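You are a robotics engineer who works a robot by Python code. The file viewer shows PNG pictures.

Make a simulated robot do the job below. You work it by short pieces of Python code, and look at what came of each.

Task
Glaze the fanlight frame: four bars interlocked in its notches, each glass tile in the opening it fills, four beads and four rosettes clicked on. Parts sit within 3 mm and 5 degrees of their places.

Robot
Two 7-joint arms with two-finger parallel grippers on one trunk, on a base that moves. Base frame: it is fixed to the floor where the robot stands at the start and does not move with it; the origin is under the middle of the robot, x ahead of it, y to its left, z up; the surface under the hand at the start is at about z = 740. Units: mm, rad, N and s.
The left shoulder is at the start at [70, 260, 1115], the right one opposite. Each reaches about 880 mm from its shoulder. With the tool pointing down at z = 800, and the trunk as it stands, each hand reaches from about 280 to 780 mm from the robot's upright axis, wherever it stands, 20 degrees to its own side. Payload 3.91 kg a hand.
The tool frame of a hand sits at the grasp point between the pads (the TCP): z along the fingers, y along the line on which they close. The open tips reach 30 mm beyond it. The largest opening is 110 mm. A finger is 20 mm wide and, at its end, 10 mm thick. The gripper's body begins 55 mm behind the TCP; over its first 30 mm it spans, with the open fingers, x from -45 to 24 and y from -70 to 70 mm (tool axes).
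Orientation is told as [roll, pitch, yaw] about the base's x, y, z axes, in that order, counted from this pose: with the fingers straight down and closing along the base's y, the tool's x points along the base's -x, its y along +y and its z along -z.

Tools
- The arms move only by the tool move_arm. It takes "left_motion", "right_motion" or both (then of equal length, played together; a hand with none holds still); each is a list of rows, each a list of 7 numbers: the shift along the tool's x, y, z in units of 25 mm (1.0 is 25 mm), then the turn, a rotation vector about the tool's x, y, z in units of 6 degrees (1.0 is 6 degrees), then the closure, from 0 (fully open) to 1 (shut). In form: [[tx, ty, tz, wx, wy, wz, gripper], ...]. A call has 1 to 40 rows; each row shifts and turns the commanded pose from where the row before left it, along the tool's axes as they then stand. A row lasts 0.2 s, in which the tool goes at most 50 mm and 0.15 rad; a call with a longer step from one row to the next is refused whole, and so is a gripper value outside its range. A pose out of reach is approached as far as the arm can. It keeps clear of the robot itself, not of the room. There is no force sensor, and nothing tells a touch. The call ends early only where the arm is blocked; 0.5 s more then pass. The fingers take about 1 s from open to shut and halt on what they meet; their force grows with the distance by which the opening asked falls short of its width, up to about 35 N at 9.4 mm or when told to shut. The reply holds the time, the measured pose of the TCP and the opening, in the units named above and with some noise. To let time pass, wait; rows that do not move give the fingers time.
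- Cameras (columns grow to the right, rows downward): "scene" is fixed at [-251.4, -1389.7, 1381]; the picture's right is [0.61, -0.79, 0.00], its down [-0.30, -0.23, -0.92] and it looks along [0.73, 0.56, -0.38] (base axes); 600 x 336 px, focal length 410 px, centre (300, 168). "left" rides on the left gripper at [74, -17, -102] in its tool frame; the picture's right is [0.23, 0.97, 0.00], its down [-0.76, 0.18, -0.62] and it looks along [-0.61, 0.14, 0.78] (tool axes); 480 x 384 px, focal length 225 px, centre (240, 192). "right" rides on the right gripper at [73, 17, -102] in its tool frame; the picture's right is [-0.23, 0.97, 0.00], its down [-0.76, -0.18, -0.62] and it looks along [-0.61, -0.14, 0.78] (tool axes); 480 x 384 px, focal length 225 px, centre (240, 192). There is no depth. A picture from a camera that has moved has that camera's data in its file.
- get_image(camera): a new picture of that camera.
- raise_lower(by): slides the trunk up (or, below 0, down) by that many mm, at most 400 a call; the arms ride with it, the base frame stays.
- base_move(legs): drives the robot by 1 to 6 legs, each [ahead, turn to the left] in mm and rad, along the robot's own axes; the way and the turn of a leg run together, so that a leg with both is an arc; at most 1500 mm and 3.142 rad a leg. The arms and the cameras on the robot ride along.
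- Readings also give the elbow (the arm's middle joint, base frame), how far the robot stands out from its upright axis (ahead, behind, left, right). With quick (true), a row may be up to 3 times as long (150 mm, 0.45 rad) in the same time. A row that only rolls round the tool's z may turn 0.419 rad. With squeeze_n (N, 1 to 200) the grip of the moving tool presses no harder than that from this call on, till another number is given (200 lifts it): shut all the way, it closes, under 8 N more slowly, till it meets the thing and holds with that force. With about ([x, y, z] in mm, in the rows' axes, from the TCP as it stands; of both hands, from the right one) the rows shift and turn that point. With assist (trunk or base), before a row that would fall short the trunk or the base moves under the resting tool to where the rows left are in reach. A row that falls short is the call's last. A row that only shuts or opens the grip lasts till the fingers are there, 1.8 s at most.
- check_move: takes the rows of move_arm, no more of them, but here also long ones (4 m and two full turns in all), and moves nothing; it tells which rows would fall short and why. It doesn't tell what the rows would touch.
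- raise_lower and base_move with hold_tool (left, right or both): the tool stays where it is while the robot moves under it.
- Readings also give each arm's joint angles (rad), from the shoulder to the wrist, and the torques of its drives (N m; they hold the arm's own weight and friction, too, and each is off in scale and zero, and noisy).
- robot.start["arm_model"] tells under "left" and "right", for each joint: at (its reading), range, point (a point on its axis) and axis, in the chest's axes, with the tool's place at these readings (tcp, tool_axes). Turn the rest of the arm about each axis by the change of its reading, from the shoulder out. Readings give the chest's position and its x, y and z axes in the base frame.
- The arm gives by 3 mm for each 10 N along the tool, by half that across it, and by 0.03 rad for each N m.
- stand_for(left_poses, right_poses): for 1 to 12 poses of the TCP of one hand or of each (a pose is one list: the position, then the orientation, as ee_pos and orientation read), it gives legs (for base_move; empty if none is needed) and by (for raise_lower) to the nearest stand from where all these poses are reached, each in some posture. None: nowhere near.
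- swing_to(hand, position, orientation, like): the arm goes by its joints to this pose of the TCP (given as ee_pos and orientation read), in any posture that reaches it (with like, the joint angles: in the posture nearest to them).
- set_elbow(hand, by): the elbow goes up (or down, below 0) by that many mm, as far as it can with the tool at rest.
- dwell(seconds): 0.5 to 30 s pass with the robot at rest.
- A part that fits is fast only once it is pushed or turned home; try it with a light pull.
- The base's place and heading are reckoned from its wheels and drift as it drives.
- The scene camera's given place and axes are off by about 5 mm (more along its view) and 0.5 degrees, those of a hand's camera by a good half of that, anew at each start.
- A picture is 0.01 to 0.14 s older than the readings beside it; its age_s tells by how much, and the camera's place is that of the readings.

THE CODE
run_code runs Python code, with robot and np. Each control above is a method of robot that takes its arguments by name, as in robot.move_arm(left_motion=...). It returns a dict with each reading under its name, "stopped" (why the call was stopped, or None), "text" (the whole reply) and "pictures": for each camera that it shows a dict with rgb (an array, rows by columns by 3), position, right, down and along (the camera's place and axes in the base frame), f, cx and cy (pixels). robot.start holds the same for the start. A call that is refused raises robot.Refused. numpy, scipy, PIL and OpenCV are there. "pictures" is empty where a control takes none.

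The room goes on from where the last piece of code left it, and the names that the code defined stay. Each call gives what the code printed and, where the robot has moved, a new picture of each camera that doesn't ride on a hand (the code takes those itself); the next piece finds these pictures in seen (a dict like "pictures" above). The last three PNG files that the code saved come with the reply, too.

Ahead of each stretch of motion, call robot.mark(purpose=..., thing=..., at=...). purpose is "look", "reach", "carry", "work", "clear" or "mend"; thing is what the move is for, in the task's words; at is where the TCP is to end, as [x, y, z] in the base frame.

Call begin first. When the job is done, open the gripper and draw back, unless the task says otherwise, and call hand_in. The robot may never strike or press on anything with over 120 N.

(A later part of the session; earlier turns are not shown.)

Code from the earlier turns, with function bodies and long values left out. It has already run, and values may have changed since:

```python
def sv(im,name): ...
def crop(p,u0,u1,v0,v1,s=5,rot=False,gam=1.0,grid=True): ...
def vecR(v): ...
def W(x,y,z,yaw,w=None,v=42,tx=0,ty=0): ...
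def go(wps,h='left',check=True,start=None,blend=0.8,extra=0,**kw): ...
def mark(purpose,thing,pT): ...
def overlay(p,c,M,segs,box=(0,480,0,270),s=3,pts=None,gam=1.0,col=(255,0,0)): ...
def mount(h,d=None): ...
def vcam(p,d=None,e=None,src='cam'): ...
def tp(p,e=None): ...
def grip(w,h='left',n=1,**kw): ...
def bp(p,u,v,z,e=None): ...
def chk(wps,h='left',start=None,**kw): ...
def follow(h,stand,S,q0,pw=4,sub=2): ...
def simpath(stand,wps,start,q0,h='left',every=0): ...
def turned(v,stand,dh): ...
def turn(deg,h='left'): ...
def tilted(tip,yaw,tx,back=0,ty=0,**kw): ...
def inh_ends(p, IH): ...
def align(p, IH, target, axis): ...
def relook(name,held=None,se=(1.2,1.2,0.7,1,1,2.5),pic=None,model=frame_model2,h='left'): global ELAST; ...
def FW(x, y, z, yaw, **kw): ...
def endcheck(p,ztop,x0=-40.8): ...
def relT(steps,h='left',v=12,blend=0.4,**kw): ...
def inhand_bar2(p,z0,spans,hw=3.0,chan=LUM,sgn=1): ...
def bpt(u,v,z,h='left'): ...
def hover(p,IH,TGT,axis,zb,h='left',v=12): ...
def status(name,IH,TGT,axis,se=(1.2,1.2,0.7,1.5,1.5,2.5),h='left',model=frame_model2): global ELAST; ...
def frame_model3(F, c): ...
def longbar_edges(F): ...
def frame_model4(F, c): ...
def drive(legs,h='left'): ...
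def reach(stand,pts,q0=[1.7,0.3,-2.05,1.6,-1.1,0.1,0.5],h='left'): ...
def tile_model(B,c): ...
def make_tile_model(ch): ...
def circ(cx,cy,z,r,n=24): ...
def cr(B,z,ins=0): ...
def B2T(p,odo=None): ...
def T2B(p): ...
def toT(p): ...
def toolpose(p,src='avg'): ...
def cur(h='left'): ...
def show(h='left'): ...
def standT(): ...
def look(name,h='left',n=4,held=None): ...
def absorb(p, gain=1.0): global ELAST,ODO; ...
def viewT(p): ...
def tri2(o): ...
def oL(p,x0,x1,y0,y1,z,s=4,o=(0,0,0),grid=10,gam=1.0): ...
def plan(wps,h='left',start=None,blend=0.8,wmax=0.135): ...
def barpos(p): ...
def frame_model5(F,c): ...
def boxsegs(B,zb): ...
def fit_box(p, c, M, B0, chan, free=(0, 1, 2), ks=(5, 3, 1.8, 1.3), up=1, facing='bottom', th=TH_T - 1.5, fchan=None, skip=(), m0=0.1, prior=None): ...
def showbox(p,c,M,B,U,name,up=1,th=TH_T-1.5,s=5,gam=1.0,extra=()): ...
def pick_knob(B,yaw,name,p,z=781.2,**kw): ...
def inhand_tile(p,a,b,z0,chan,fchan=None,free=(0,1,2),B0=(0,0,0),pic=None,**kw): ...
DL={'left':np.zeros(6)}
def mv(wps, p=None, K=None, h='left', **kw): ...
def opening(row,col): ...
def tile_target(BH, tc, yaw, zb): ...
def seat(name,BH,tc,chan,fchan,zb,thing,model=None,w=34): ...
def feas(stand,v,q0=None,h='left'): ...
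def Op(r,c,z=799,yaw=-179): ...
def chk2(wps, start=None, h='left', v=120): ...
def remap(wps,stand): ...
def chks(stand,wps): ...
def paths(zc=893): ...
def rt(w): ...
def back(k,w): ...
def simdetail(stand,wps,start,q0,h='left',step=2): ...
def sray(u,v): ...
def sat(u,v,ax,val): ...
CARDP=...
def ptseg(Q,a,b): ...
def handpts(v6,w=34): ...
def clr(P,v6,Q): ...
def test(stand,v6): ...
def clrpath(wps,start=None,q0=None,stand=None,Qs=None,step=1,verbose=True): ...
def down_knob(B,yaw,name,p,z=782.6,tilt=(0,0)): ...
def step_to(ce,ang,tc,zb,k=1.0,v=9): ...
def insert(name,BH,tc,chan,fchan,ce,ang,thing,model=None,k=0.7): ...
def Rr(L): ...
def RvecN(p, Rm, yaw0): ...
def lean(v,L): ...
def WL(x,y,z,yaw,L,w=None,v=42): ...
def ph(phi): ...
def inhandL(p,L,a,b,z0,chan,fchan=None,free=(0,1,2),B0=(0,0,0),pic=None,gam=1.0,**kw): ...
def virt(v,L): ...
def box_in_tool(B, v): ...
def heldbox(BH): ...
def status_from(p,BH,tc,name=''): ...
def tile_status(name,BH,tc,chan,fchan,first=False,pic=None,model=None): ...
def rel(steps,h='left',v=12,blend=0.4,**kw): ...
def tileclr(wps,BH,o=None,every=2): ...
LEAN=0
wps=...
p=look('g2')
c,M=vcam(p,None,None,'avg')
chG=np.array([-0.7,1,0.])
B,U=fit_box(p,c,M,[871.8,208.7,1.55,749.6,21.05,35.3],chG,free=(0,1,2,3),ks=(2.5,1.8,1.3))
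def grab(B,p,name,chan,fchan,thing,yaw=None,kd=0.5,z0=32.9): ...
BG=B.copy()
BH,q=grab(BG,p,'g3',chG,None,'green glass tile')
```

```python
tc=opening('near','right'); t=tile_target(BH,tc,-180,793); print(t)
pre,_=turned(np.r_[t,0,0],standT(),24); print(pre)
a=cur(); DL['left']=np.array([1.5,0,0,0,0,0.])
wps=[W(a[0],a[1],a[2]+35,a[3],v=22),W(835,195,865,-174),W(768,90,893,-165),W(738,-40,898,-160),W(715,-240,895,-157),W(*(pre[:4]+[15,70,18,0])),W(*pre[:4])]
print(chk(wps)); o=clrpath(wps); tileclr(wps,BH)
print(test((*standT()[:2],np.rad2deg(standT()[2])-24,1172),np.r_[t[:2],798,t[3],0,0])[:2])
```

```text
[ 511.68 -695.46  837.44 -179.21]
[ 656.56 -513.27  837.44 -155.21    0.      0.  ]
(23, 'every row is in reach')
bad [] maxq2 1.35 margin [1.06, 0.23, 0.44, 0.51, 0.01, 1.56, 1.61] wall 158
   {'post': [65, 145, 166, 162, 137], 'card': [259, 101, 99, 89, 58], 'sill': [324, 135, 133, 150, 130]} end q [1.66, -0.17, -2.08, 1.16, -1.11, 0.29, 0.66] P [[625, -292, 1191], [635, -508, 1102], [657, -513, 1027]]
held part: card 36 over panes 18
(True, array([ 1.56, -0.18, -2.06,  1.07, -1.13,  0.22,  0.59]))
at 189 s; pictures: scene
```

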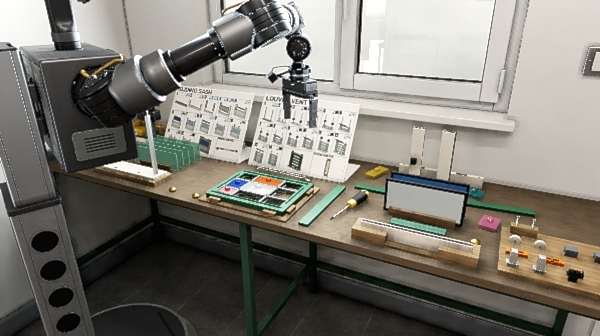

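```python
mark('carry','green glass tile',tile_target(BH,tc,-180,754.7))
r=mv(wps)
if r is not None and not r.get('stopped') and np.abs(cur()[:3]-pre[:3]).max()<8:
    turn(-24)
    p,ce,ang,Cn=tile_status('g5',BH,tc,chG,None,first=True,pic='a.png')
    c,M=mount('left'); sv(overlay(p,c,M,boxsegs(BH,BH[3]+9.7),box=(150,330,60,210),s=6),'b.png')
```

```text
rows 23 err [-0.7, -0.53, 2.96, -0.05, -0.44, -0.01]
left t 194.4 T [ 655.87 -513.8   840.4  -155.26   -0.44   -0.01] w 18.8 q [1.614, -0.157, -1.972, 1.098, -1.216, 0.22, 0.574] elb [ 622. -288. 1176.] chest 1172.5
turned -23.32 stand [ 152.  -260.7] -48.0
left t 196.4 T [ 511.13 -696.4   840.4  -179.09   -0.35    0.11] w 18.8 q [1.614, -0.157, -1.97, 1.098, -1.216, 0.22, 0.574] elb [ 569. -473. 1178.] chest 1173.6
locate e [ 2.11 -1.96  0.07 -0.05  0.12 -0.67] sd [0.34 0.22 0.45 0.96 0.98 1.64] n 219 med|r| 0.06
locate e [ 2.05 -2.25 -0.72 -1.17  1.62  0.61] sd [0.1  0.08 0.11 0.79 1.04 0.62] n 494 med|r| 0.15
g5 off [ 1.52 -3.54] ang 0.22 corner z [796.3  796.71 796.54 796.13] w 18.8
at 196 s; pictures: scene, a.png, b.png
```

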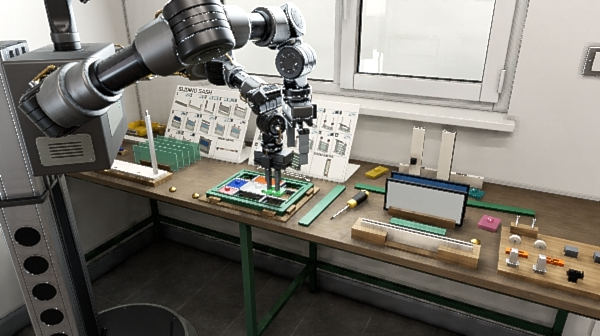

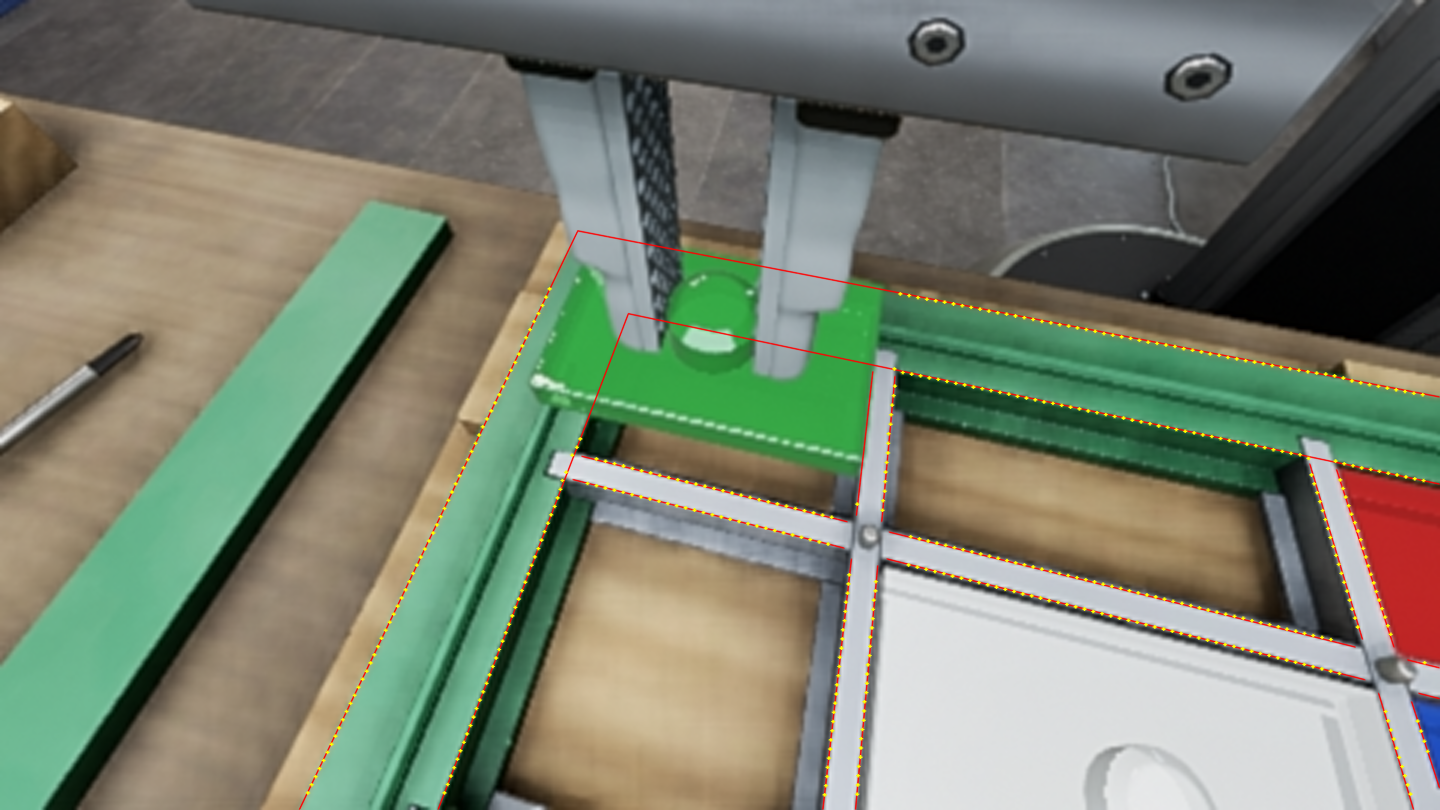

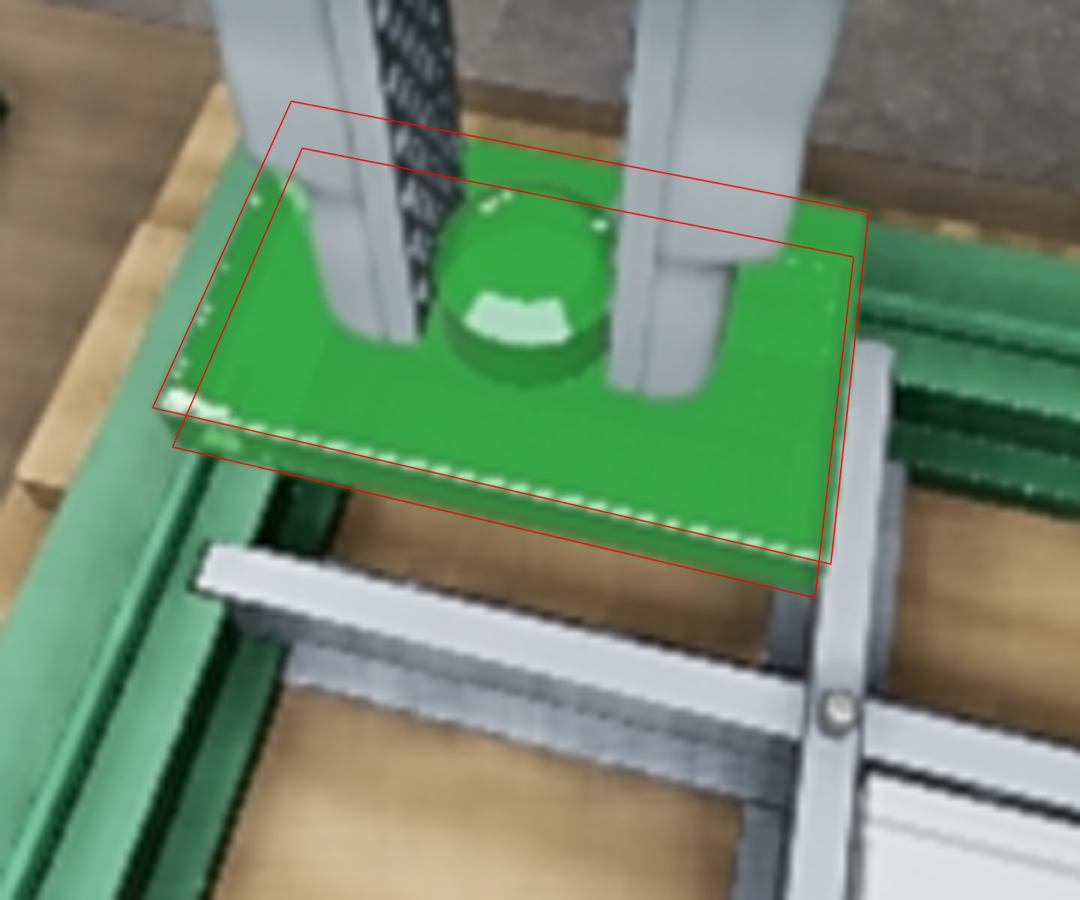

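```python
BH2=inhandL(p,0,BH[4],BH[5],BH[3],np.array([-1,1.6,-0.6]),free=(0,1,2),B0=BH[:3],ks=(1.8,1.3),skip=(2,))
if np.abs(BH2-BH).max()<1: BH=(BH+BH2)/2
ce,ang,Cn=status_from(p,BH,tc); absorb(p)
step_to(ce,ang,tc,773,k=0.9,v=12)
p,ce,ang,Cn=tile_status('g6',BH,tc,chG,None,pic='a.png')
```

```text
box [ 0.16  0.82  0.01 33.24 21.05 35.3 ] [(22, -0.01, 0.17, ''), (43, 0.05, 0.17, 'F'), None, (7, 0.7, 0.04, '')]
 off [ 1.34 -3.74] ang 0.22 corner z [796.3  796.72 796.55 796.13] w 18.8
rows 4 err [0.74, 1.14, 0.32, 0.32, -0.35, 0.22]
left t 197.6 T [ 512.67 -694.16  817.3  -178.94   -0.35    0.22] w 18.8 q [1.573, -0.159, -1.984, 1.093, -1.194, 0.187, 0.574] elb [ 578. -478. 1162.] chest 1171.4
locate e [-0.87 -0.31 -0.51 -0.9   1.66 -0.7 ] sd [0.09 0.07 0.1  0.79 1.2  0.63] n 482 med|r| 0.14
g6 off [-0.66  0.4 ] ang 0.25 corner z [773.76 774.16 773.96 773.56] w 18.8
at 198 s; pictures: scene, a.png
```

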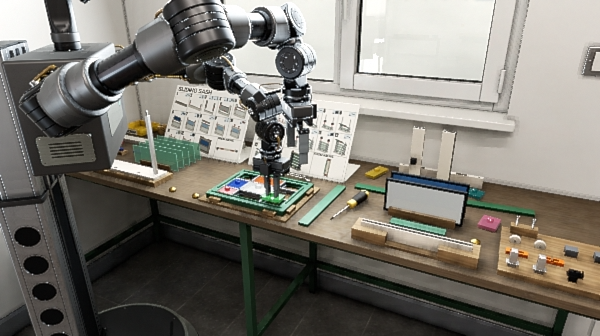

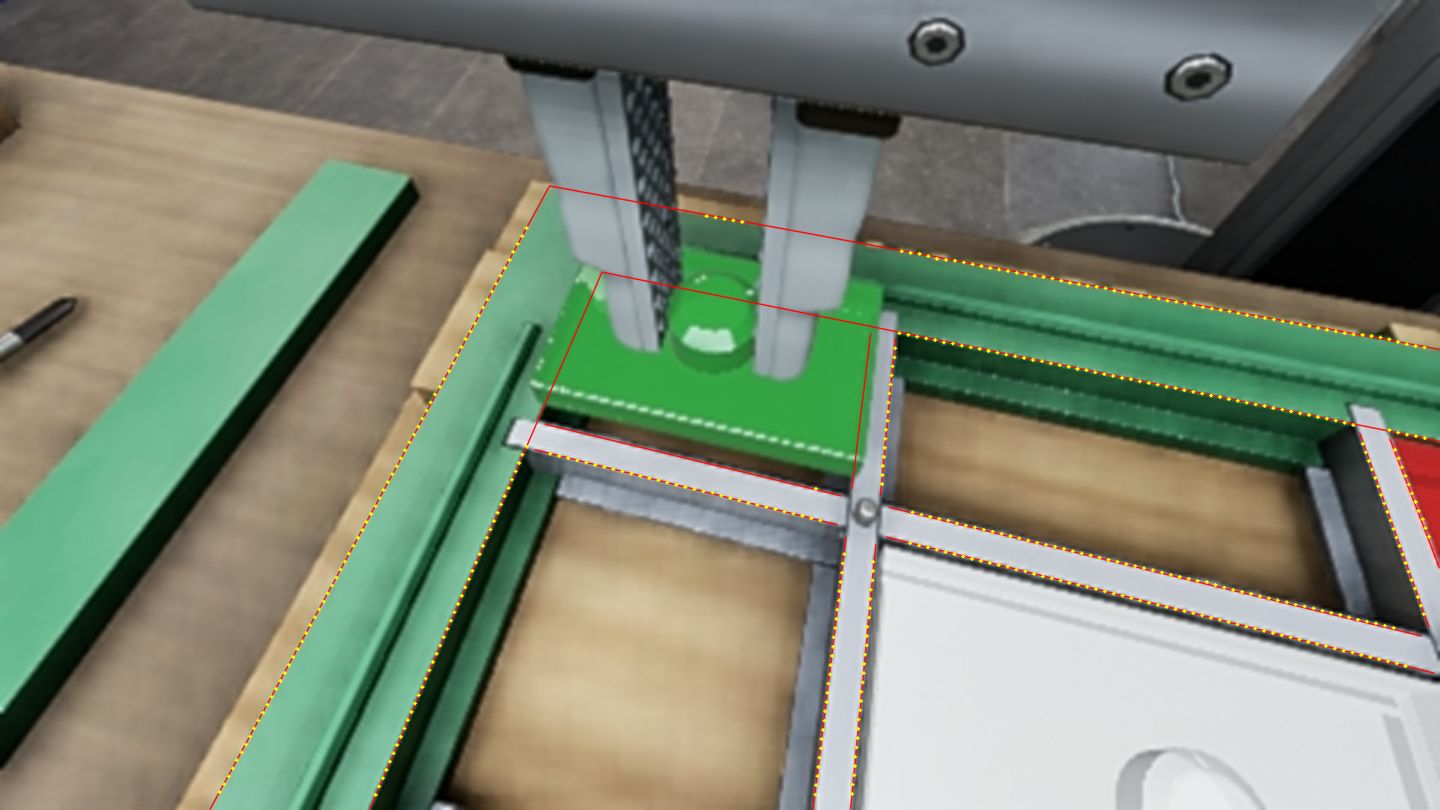

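```python
insert('g7',BH,tc,chG,None,ce,ang,'green glass tile')
```

```text
rows 4 err [0.48, -0.12, -0.24, -0.34, -0.29, 0.28]
left t 198.7 T [ 513.61 -694.56  805.7  -179.46   -0.29    0.28] w 18.8 q [1.552, -0.162, -2.0, 1.07, -1.176, 0.183, 0.553] elb [ 572. -476. 1153.] chest 1171.4
locate e [-1.49 -0.07 -0.57 -0.87 -0.95 -2.8 ] sd [0.09 0.06 0.09 0.83 1.16 0.66] n 472 med|r| 0.15
g7 off [-0.02  0.57] ang -0.43 corner z [761.5  761.85 761.7  761.35] w 18.8
rows 3 err [-0.07, -2.33, 3.1, 0.06, -0.17, 0.23]
left t 199.6 T [ 513.54 -696.89  800.5  -179.4    -0.17    0.23] w 18.8 q [1.538, -0.173, -2.009, 1.044, -1.169, 0.185, 0.541] elb [ 572. -477. 1146.] chest 1171.4
locate e [-1.2   0.22 -0.96 -1.71 -0.89 -0.42] sd [0.12 0.06 0.09 1.12 1.11 0.92] n 447 med|r| 0.13
g7s off [ 0.22 -0.37] ang -0.22 corner z [754.36 754.69 754.54 754.21] w 18.8
[ 512.24 -695.41  798.88 -179.44   -0.27    0.2 ]
left t 200.4 T [ 514.82 -695.03  799.2  -179.43   -0.17    0.23] w 33.4 q [1.536, -0.173, -2.011, 1.042, -1.169, 0.185, 0.541] elb [ 571. -480. 1149.] chest 1171.4
seated True
at 200 s; pictures: scene, a.png, b.png
```

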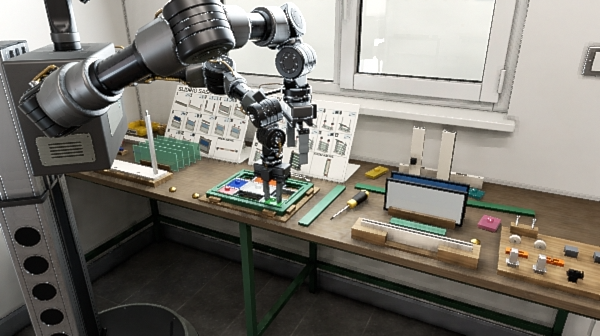

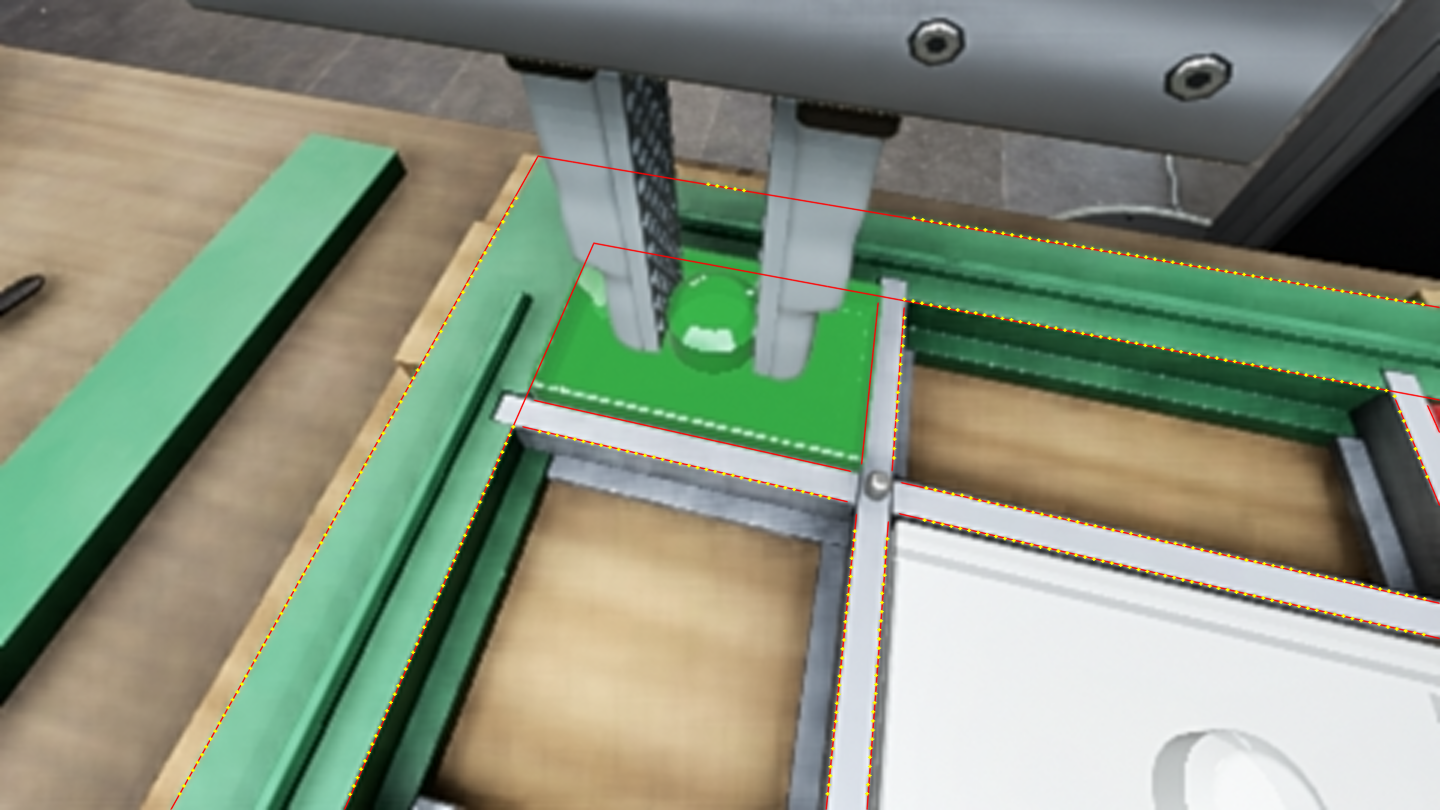

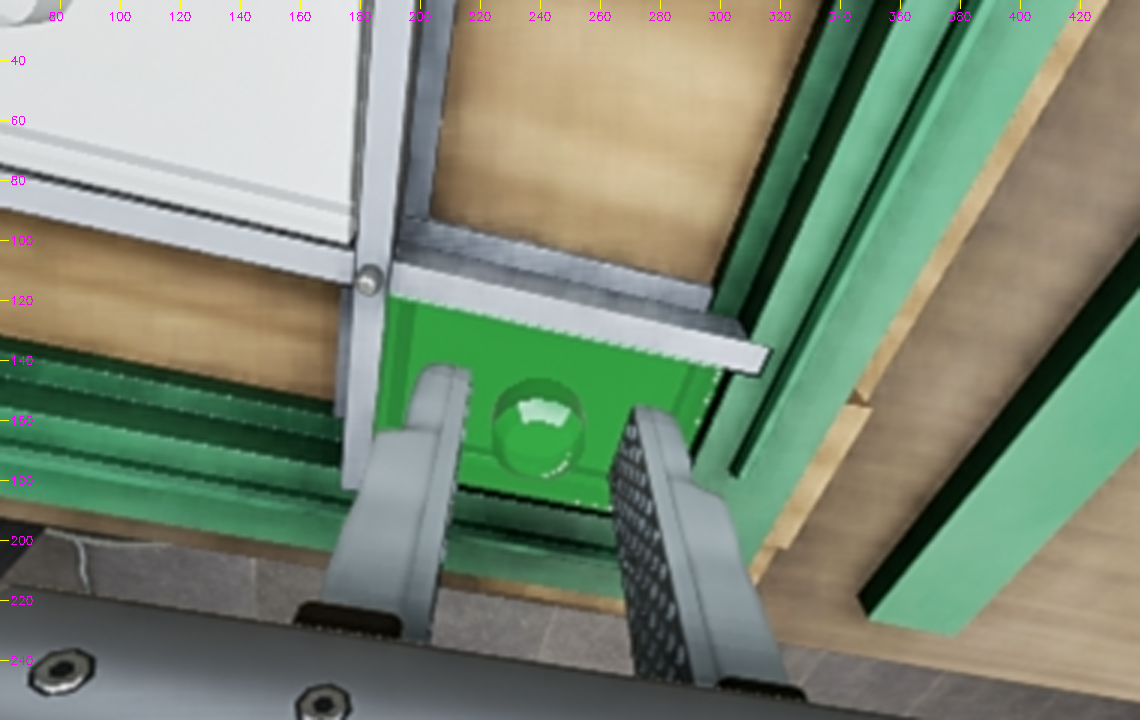

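```python
a=cur()
mv([W(a[0],a[1],a[2]+28,a[3],v=22),W(a[0]+12,a[1]+22,860,-190)])
mark('reach','purple glass tile',[708,91,782])
turn(30)
wps=[W(715,-230,888,-172),W(715,40,888,-183),W(709,92,860,-184.7),W(709,92,814,-184.7,v=24)]
full=wps+[W(709,92,781,-184.7)]
print(chk(full)); o=clrpath(full); rows,S=plan(wps); print(np.round(S[:,:4]).astype(int).tolist())
```

```text
rows 5 err [-1.83, -0.71, -1.0, -0.09, -0.41, -0.04]
left t 201.9 T [ 524.99 -673.73  859.   -190.09   -0.41   -0.04] w 33.8 q [1.663, -0.063, -1.95, 1.278, -1.22, 0.192, 0.452] elb [ 607. -459. 1195.] chest 1171.4
turned 29.79 stand [ 152.2 -264.5] -18.2
left t 203.9 T [ 679.07 -433.73  859.4  -160.01   -0.28   -0.23] w 33.8 q [1.662, -0.063, -1.95, 1.274, -1.22, 0.194, 0.45] elb [ 641. -205. 1197.] chest 1172.4
(18, 'every row is in reach')
bad [] maxq2 1.25 margin [1.09, 0.31, 0.43, 0.56, 0.14, 1.73, 2.16] wall 137
   {'post': [100, 133, 148, 156, 142], 'card': [305, 173, 135, 88, 40], 'sill': [361, 252, 249, 253, 189]} end q [1.37, 1.22, -1.77, 1.74, -1.2, -0.13, -0.84] P [[553, 242, 1136], [716, 99, 1048], [709, 92, 971]]
[[679, -434, 859, -160], [680, -429, 860, -160], [685, -400, 864, -162], [692, -359, 870, -164], [700, -318, 876, -167], [707, -276, 881, -169], [713, -235, 886, -172], [715, -193, 888, -174], [715, -151, 888, -175], [715, -108, 888, -177], [715, -66, 888, -179], [715, -24, 888, -180], [715, 18, 887, -182], [713, 58, 877, -184], [710, 87, 857, -185], [709, 92, 834, -185], [709, 92, 817, -185], [709, 92, 814, -185]]
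at 204 s; pictures: scene
```

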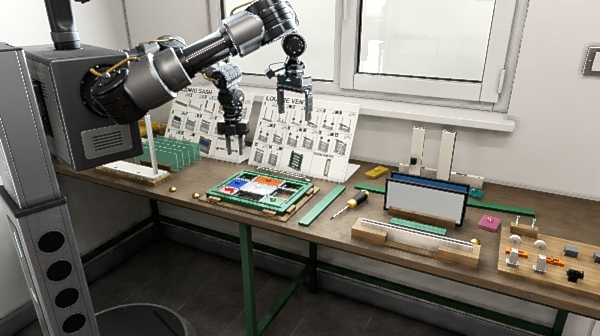

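```python
mv(wps,extra=1)
p=look('p1'); c,M=vcam(p,None,None,'avg'); print(tp(p),DL)
chP=np.array([0.0,-0.7,1.])
B,U=fit_box(p,c,M,[708,92,-4.7,749.3,32.3,35.3],chP,free=(0,1,2),ks=(7,4,2.5,1.8,1.3)); showbox(p,c,M,B,U,'a.png',extra=circ(B[0],B[1],B[3],10)+circ(B[0],B[1],B[3]+11,7.5),gam=0.8)
sv(crop(p,0,480,0,300,2.5),'b.png')
```

```text
rows 18 err [-0.94, 0.12, -5.0, -0.11, -0.45, 0.1]
left t 207.6 T [ 708.06   92.12  809.   -184.81   -0.45    0.1 ] w 33.8 q [1.689, 1.223, -2.112, 1.799, -1.138, -0.051, -0.785] elb [ 554.  240. 1174.] chest 1172.3
[ 708.15   91.87  809.74 -184.79   -0.39    0.  ] {'left': array([ 0.66, -0.08,  3.5 ,  0.08,  0.32, -0.07])}
box [706.89  90.19  -4.27 749.3   32.3   35.3 ] [(15, -0.35, 0.12, ''), (39, -0.1, 0.12, 'F'), (18, -0.19, 0.08, ''), (19, -0.36, 0.07, '')]
at 208 s; pictures: scene, a.png, b.png
```

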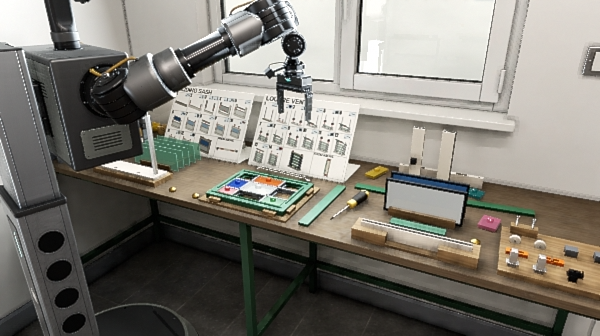

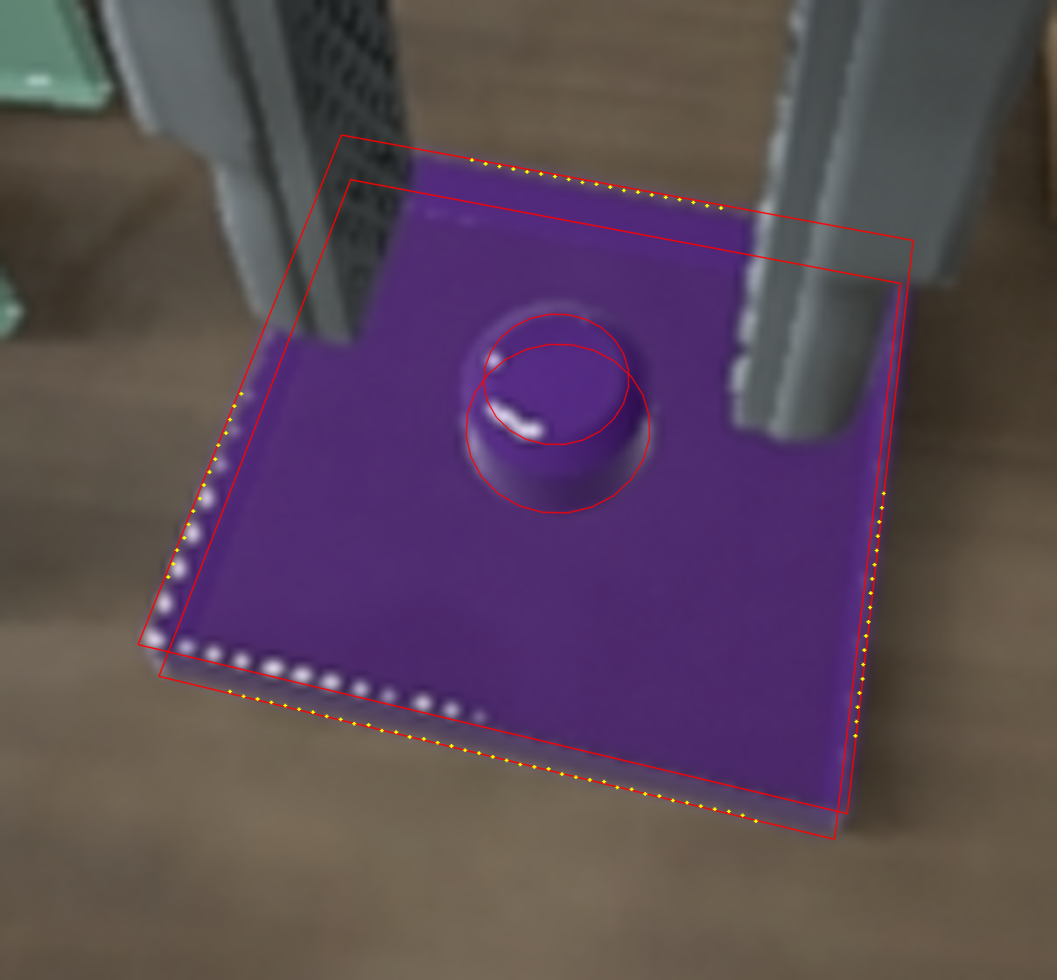

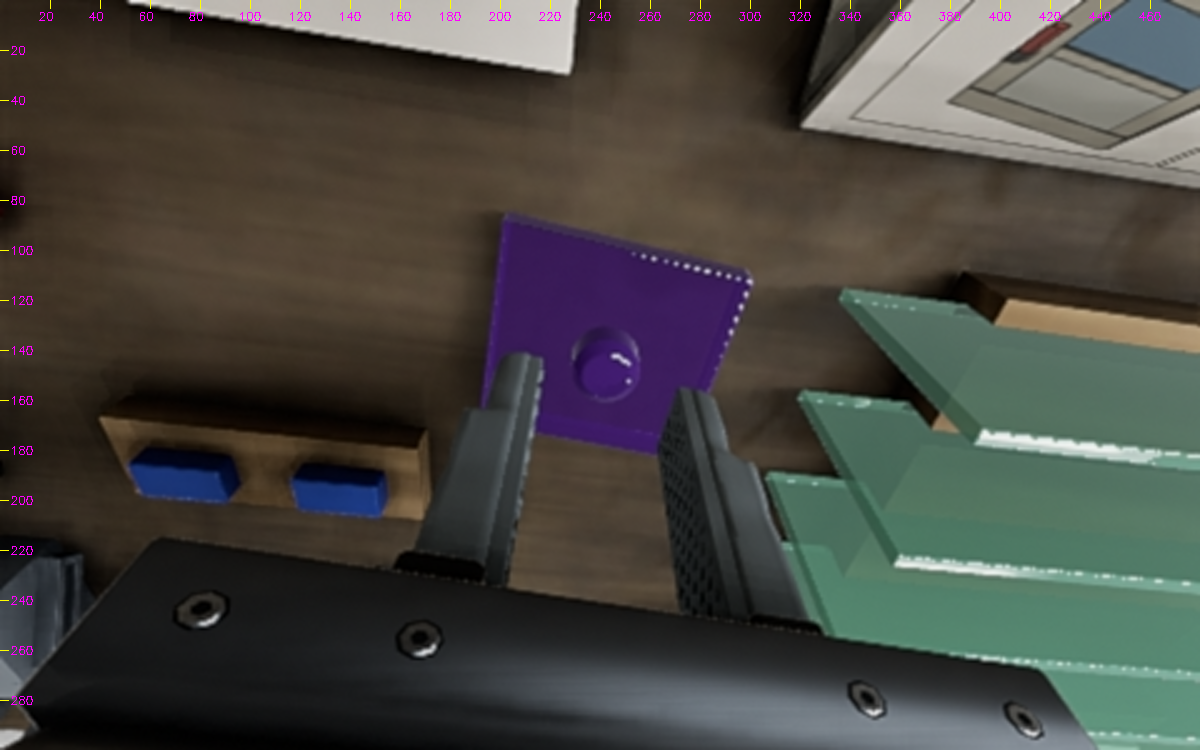

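```python
B,U=fit_box(p,c,M,B,chP,free=(0,1,2,3),ks=(1.8,1.3)); B[3]=(B[3]+749.3)/2
B,U=fit_box(p,c,M,B,chP,free=(0,1,2),ks=(1.8,1.3)); BPU=B.copy()
BH,q=grab(BPU,p,'p2',chP,None,'purple glass tile',kd=0.25)
```

```text
box [706.61  90.18  -4.31 748.35  32.3   35.3 ] [(15, 0.02, 0.12, ''), (39, 0.01, 0.11, 'F'), (18, 0.0, 0.08, ''), (19, -0.01, 0.08, '')]
box [706.75  90.2   -4.29 748.83  32.3   35.3 ] [(15, -0.16, 0.12, ''), (39, -0.08, 0.12, 'F'), (18, -0.11, 0.08, ''), (19, -0.16, 0.07, '')]
rows 5 err [1.14, -0.9, 0.57, -0.07, 0.01, 0.17]
left t 208.8 T [ 707.89   89.3   782.3  -184.36    0.01    0.17] w 33.8 q [1.613, 1.192, -2.121, 1.761, -1.068, -0.075, -0.784] elb [ 565.  234. 1163.] chest 1172.3
expect [-1.18 -0.69 -0.04 33.71 32.3  35.3 ]
box [-1.14 -0.41  0.09 33.71 32.3  35.3 ] [(15, -0.08, 0.06, ''), (45, -0.03, 0.12, 'F'), (12, -0.12, 0.13, ''), (22, -0.08, 0.06, '')]
left t 210.0 T [ 708.07   89.16  782.5  -184.36    0.      0.06] w 18.9 q [1.613, 1.192, -2.121, 1.761, -1.068, -0.077, -0.784] elb [ 565.  234. 1163.] chest 1172.3
box [-1.07  0.49  0.55 33.5  32.3  35.3 ] [(30, -0.0, 0.06, ''), (45, -0.01, 0.11, 'F'), (16, 0.01, 0.15, ''), (8, 0.0, 0.08, '')]
at 210 s; pictures: scene, a.png
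```

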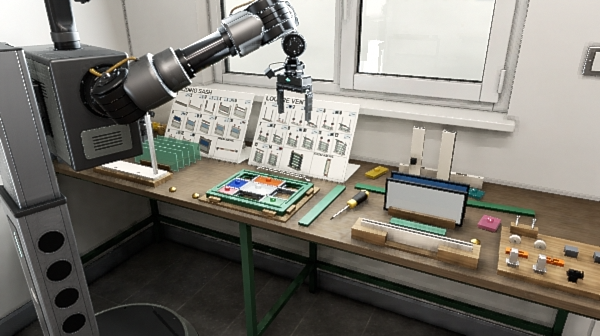

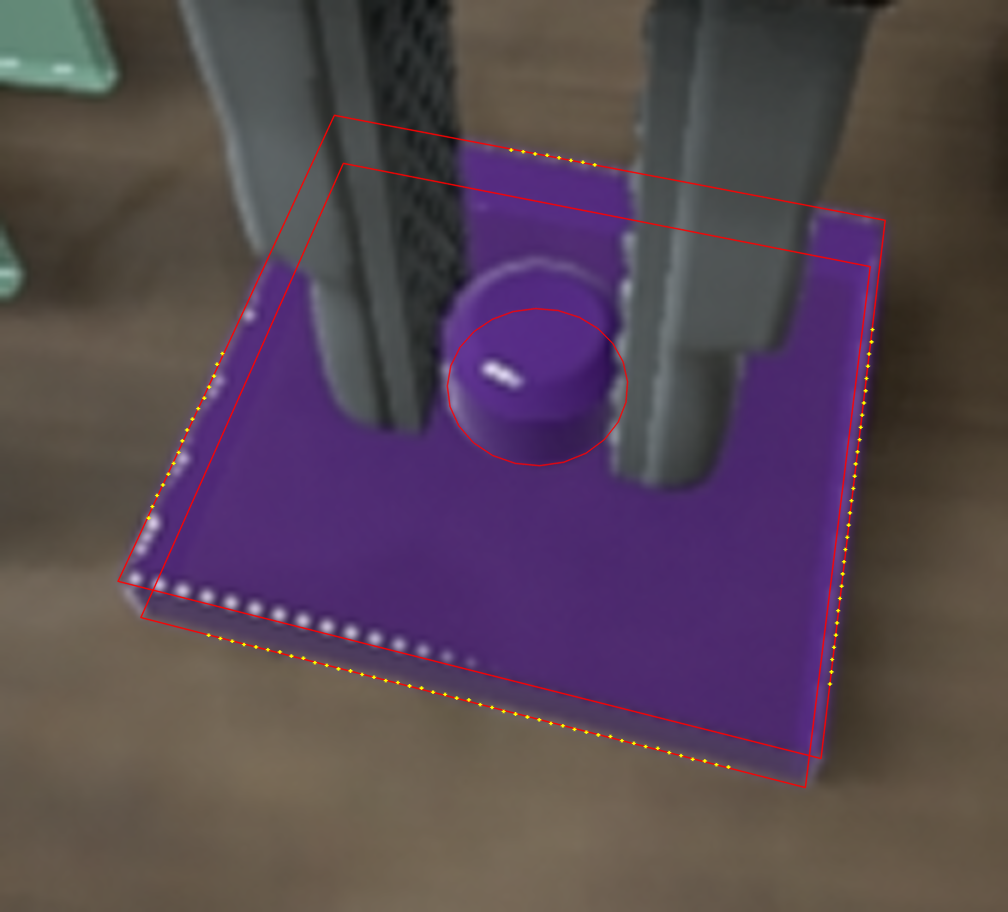

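```python
tc=opening('mid','right'); t=tile_target(BH,tc,-180,795); print(t)
pre,_=turned(np.r_[t,0,0],standT(),31); print(pre)
a=cur(); DL['left']=np.array([0,0,1.0,0,0,0.])
wps=[W(a[0],a[1],a[2]+35,a[3],v=22),W(a[0]+2,a[1]+2,893,a[3]+3),W(715,-20,900,-172),W(722,-260,897,-157),W(*pre[:4])]
print(chk(wps)); o=clrpath(wps); tileclr(wps,BH)
print(test((*standT()[:2],np.rad2deg(standT()[2])-31,1172),np.r_[t[:2],798,t[3],0,0])[:2])
for dh in (0,-8,-16,-24):
    v,_=turned(pre,standT(),dh); H=handpts(v); Cn=v[:3]+heldbox(BH)[0]@vecR(v).T
    print(np.round(v[:4]),round(np.linalg.norm(H[:,None]-CARDP[None],axis=2).min()),round(np.linalg.norm(Cn[:,None]-CARDP[None],axis=2).min()))
```

```text
[ 574.18 -694.52  839.7  -178.67]
[ 735.39 -415.76  839.7  -147.67    0.      0.  ]
(18, 'every row is in reach')
bad [] maxq2 1.26 margin [1.06, 0.32, 0.43, 0.55, 0.09, 1.67, 2.18] wall 135
   {'post': [102, 134, 147, 155, 143], 'card': [298, 174, 136, 89, 40], 'sill': [354, 254, 228, 233, 182]} end q [1.66, -0.08, -2.11, 1.07, -1.12, 0.33, 0.52] P [[638, -212, 1189], [710, -417, 1103], [735, -416, 1030]]
held part: card 40 over panes 23
(True, array([ 1.55, -0.1 , -2.09,  0.97, -1.13,  0.27,  0.45]))
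[ 735. -416.  840. -148.] 78 49
[ 709. -495.  840. -156.] 100 71
[ 671. -571.  840. -164.] 126 112
[ 623. -640.  840. -172.] 160 162
at 210 s; pictures: scene
```

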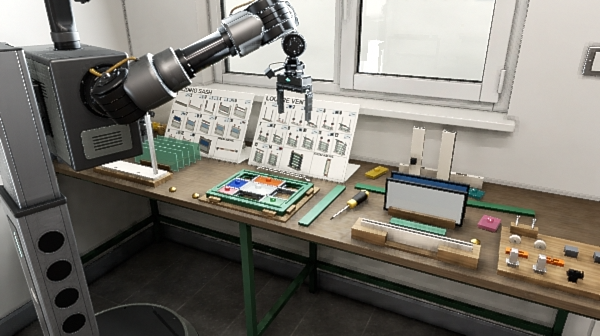

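```python
mark('carry','purple glass tile',tile_target(BH,tc,-180,754.7))
r=mv(wps)
if r is not None and not r.get('stopped') and np.abs(cur()[:3]-pre[:3]).max()<8:
    turn(-31)
    p,ce,ang,Cn=tile_status('p5',BH,tc,chP,None,first=True,pic='a.png')
    BH2=inhandL(p,0,BH[4],BH[5],BH[3],chP,free=(0,1,2,3),B0=BH[:3],ks=(1.8,1.3),pic='b.png')
```

```text
rows 18 err [-0.84, 2.74, -2.5, -0.24, -0.24, 0.05]
left t 214.0 T [ 734.54 -413.02  837.2  -147.92   -0.24    0.05] w 18.9 q [1.613, -0.054, -2.007, 1.056, -1.199, 0.25, 0.454] elb [ 644. -200. 1173.] chest 1172.8
turned -29.85 stand [ 150.7 -267.3] -48.05
left t 216.3 T [ 582.78 -684.12  837.4  -177.65    0.      0.  ] w 18.9 q [1.613, -0.056, -2.005, 1.054, -1.203, 0.25, 0.459] elb [ 606. -456. 1175.] chest 1174.4
locate e [ 0.    0.67 -0.08 -0.2   0.07 -0.07] sd [0.1  0.22 0.25 0.94 0.98 1.74] n 176 med|r| 0.07
locate e [ 0.03  0.29 -0.52 -0.45  1.26  1.36] sd [0.07 0.08 0.08 0.75 0.77 0.39] n 566 med|r| 0.17
p5 off [ 8.93 10.55] ang 1.13 corner z [793.03 793.02 792.89 792.9 ] w 18.9
box [-3.01  1.02  1.19 36.74 32.3  35.3 ] [(28, 0.09, 0.28, ''), (44, 0.01, 0.14, 'F'), (15, 0.1, 0.15, ''), (7, -0.44, 0.08, '')]
at 216 s; pictures: scene, a.png, b.png
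```

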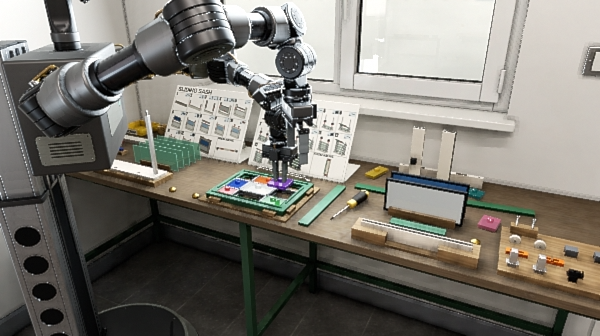

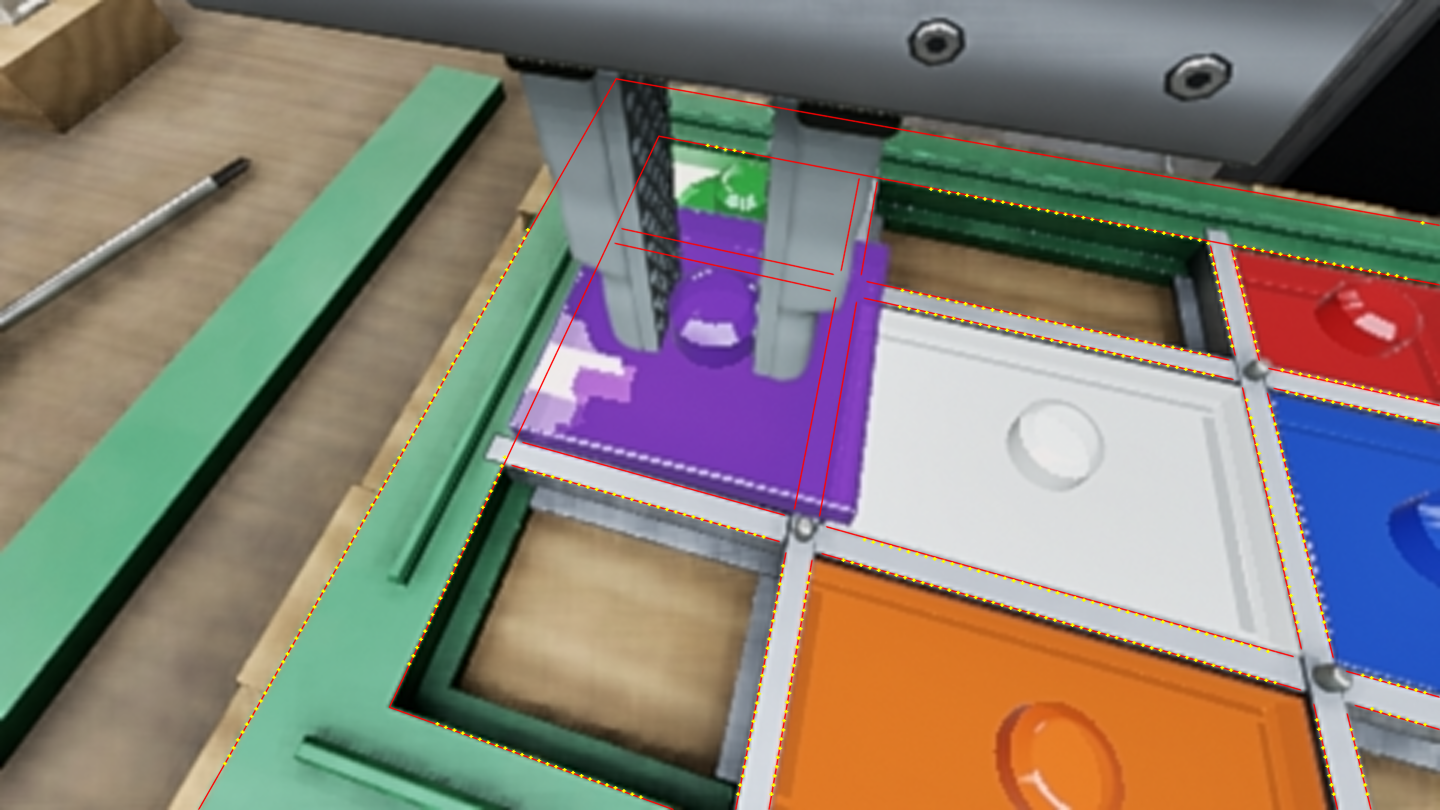

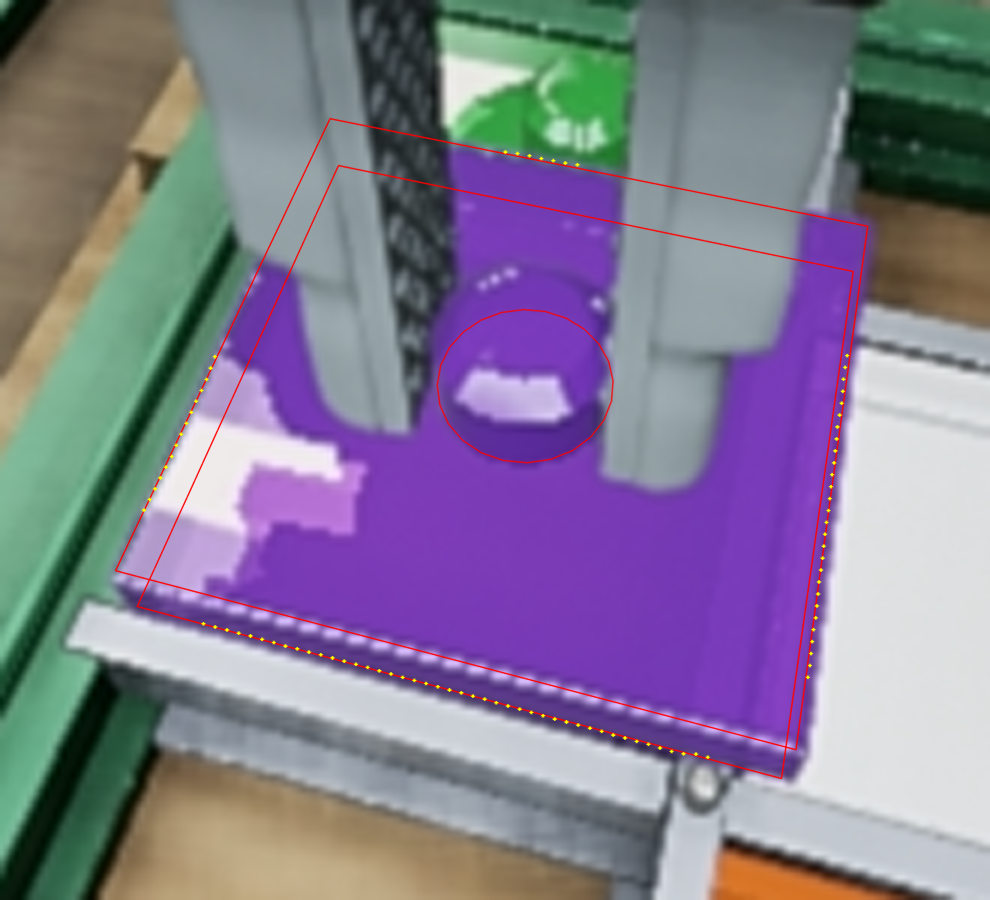

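```python
BH2=inhandL(p,0,BH[4],BH[5],BH[3],np.array([0,-1,1.]),free=(0,1,2),B0=BH[:3],ks=(1.8,1.3),skip=(2,),pic='b.png')
```

```text
box [-1.51  0.88  0.86 33.5  32.3  35.3 ] [(29, -0.0, 0.17, ''), (45, 0.01, 0.1, 'F'), None, (8, 0.9, 0.05, '')]
at 216 s; pictures: b.png
```

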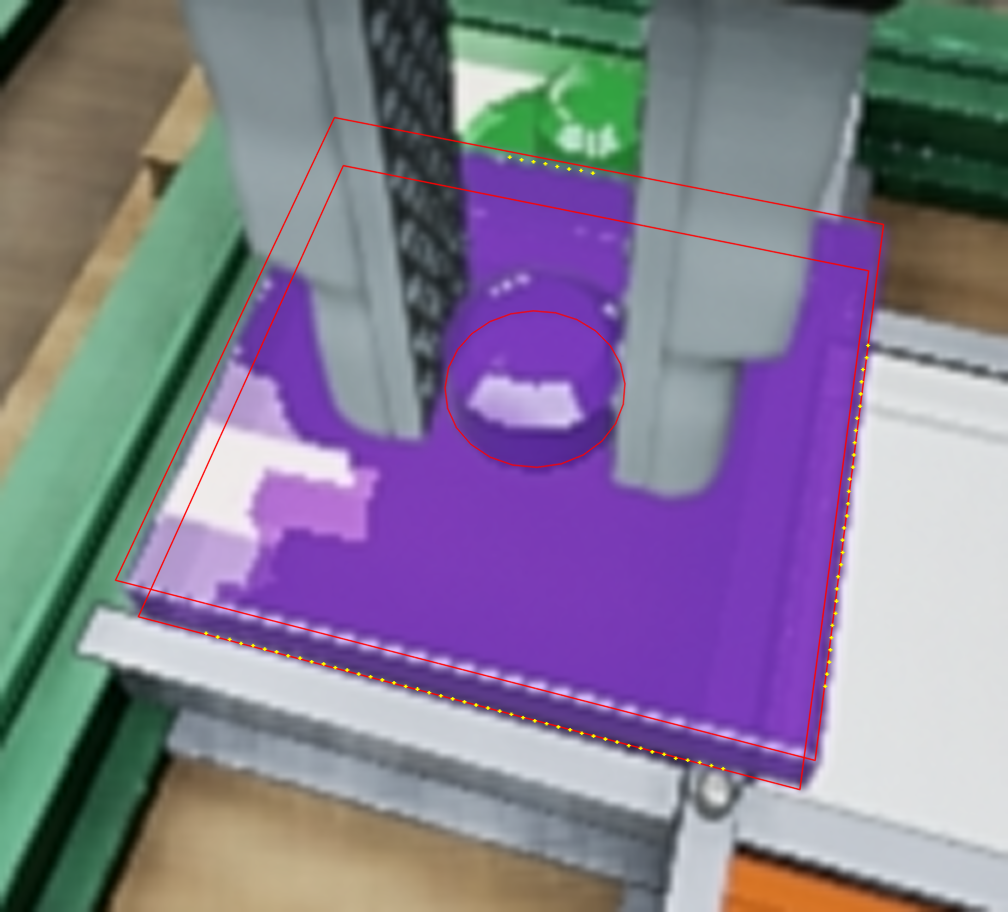

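```python
BH=np.array([-1.3,0.55,0.7,33.8,32.3,35.3])
ce,ang,Cn=status_from(p,BH,tc); absorb(p)
step_to(ce,ang,tc,775,k=0.97,v=12)
p,ce,ang,Cn=tile_status('p6',BH,tc,chP,None,pic='a.png')
```

```text
off [ 8.7  10.49] ang 0.98 corner z [792.73 792.72 792.59 792.6 ] w 18.9
rows 4 err [1.58, -0.7, -0.44, 0.15, 0.17, 0.23]
left t 217.4 T [ 576.09 -694.82  819.3  -178.38    0.17    0.23] w 18.9 q [1.574, -0.11, -2.037, 0.963, -1.182, 0.265, 0.419] elb [ 590. -468. 1160.] chest 1174.4
locate e [-0.2  -0.22 -0.75 -1.65  2.35 -2.  ] sd [0.08 0.07 0.09 0.76 0.95 0.49] n 546 med|r| 0.2
p6 off [0.98 0.64] ang 0.02 corner z [774.31 774.25 773.94 774.  ] w 18.9
at 217 s; pictures: scene, a.png
```

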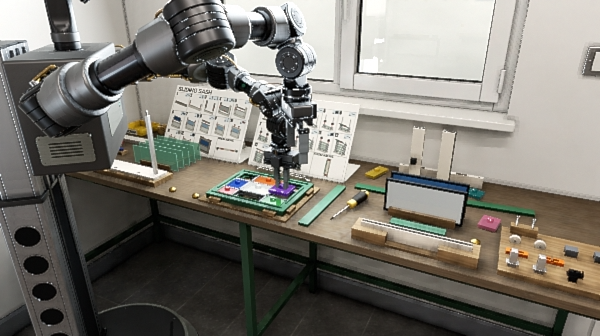

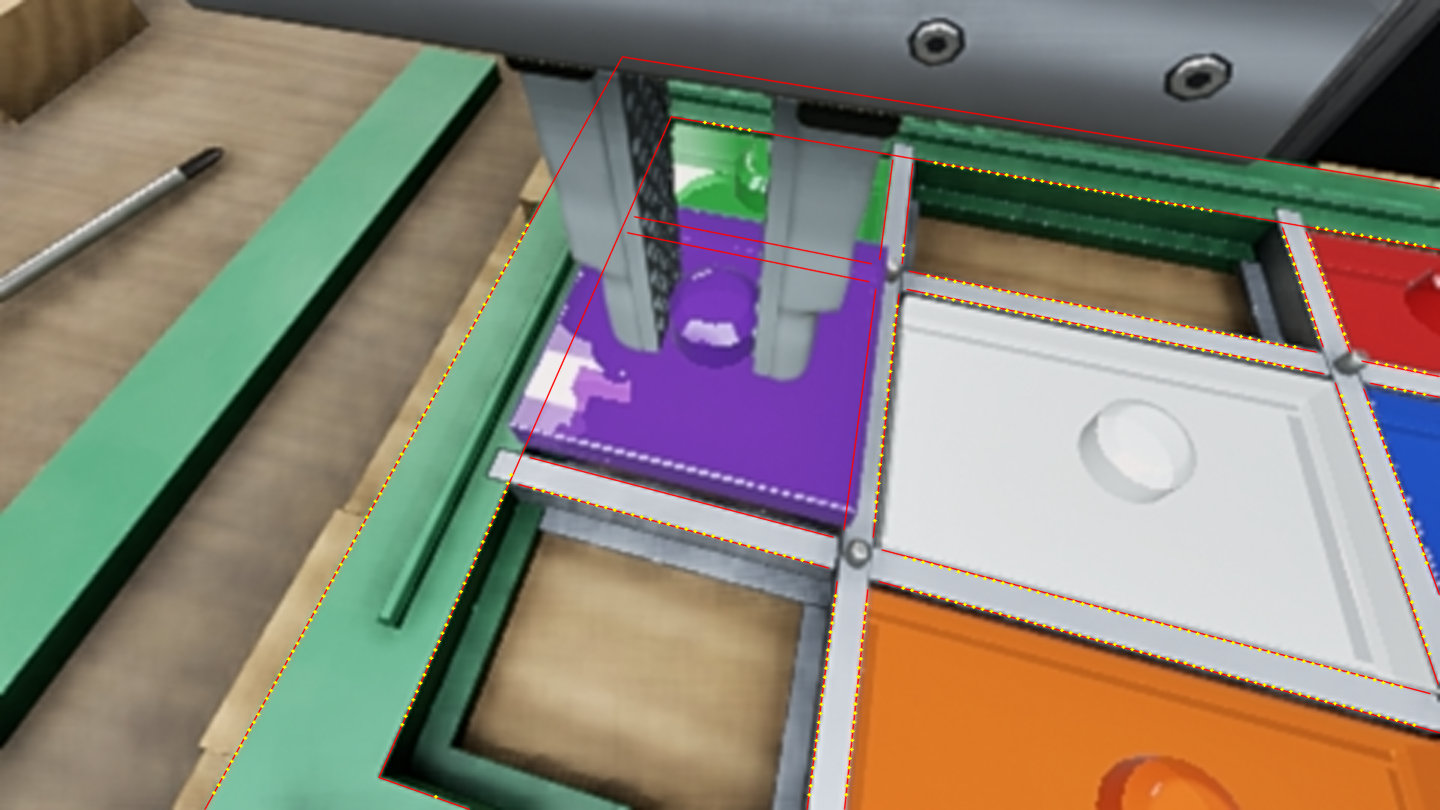

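```python
insert('p7',BH,tc,chP,None,ce,ang,'purple glass tile',k=0.8)
```

```text
rows 4 err [-0.79, 1.35, 0.53, 0.02, 0.17, 0.23]
left t 218.8 T [ 574.53 -693.99  808.2  -178.38    0.17    0.23] w 18.9 q [1.553, -0.117, -2.046, 0.942, -1.169, 0.26, 0.412] elb [ 590. -469. 1151.] chest 1174.4
locate e [-0.03  0.05 -1.29 -1.28  1.51 -1.23] sd [0.08 0.06 0.09 0.79 1.09 0.55] n 477 med|r| 0.2
p7 off [-0.08  0.26] ang 0.07 corner z [763.18 763.09 762.76 762.85] w 18.9
rows 4 err [0.53, -0.92, 1.67, 0.0, 0.17, 0.23]
left t 219.7 T [ 575.05 -694.91  800.2  -178.38    0.17    0.23] w 18.9 q [1.538, -0.127, -2.056, 0.915, -1.159, 0.262, 0.401] elb [ 584. -468. 1147.] chest 1174.0
locate e [-0.28 -0.59 -0.43 -1.51  2.63 -1.77] sd [0.08 0.06 0.08 0.81 1.07 0.61] n 457 med|r| 0.24
p7s off [ 0.05 -0.68] ang 0.03 corner z [755.08 755.04 754.62 754.66] w 18.9
[ 574.75 -695.15  799.84 -178.49    0.03    0.37]
left t 220.5 T [ 574.62 -695.77  800.1  -178.48    0.17    0.23] w 34.0 q [1.536, -0.129, -2.058, 0.911, -1.159, 0.264, 0.4] elb [ 585. -473. 1147.] chest 1174.0
seated True
at 221 s; pictures: scene, a.png, b.png
```

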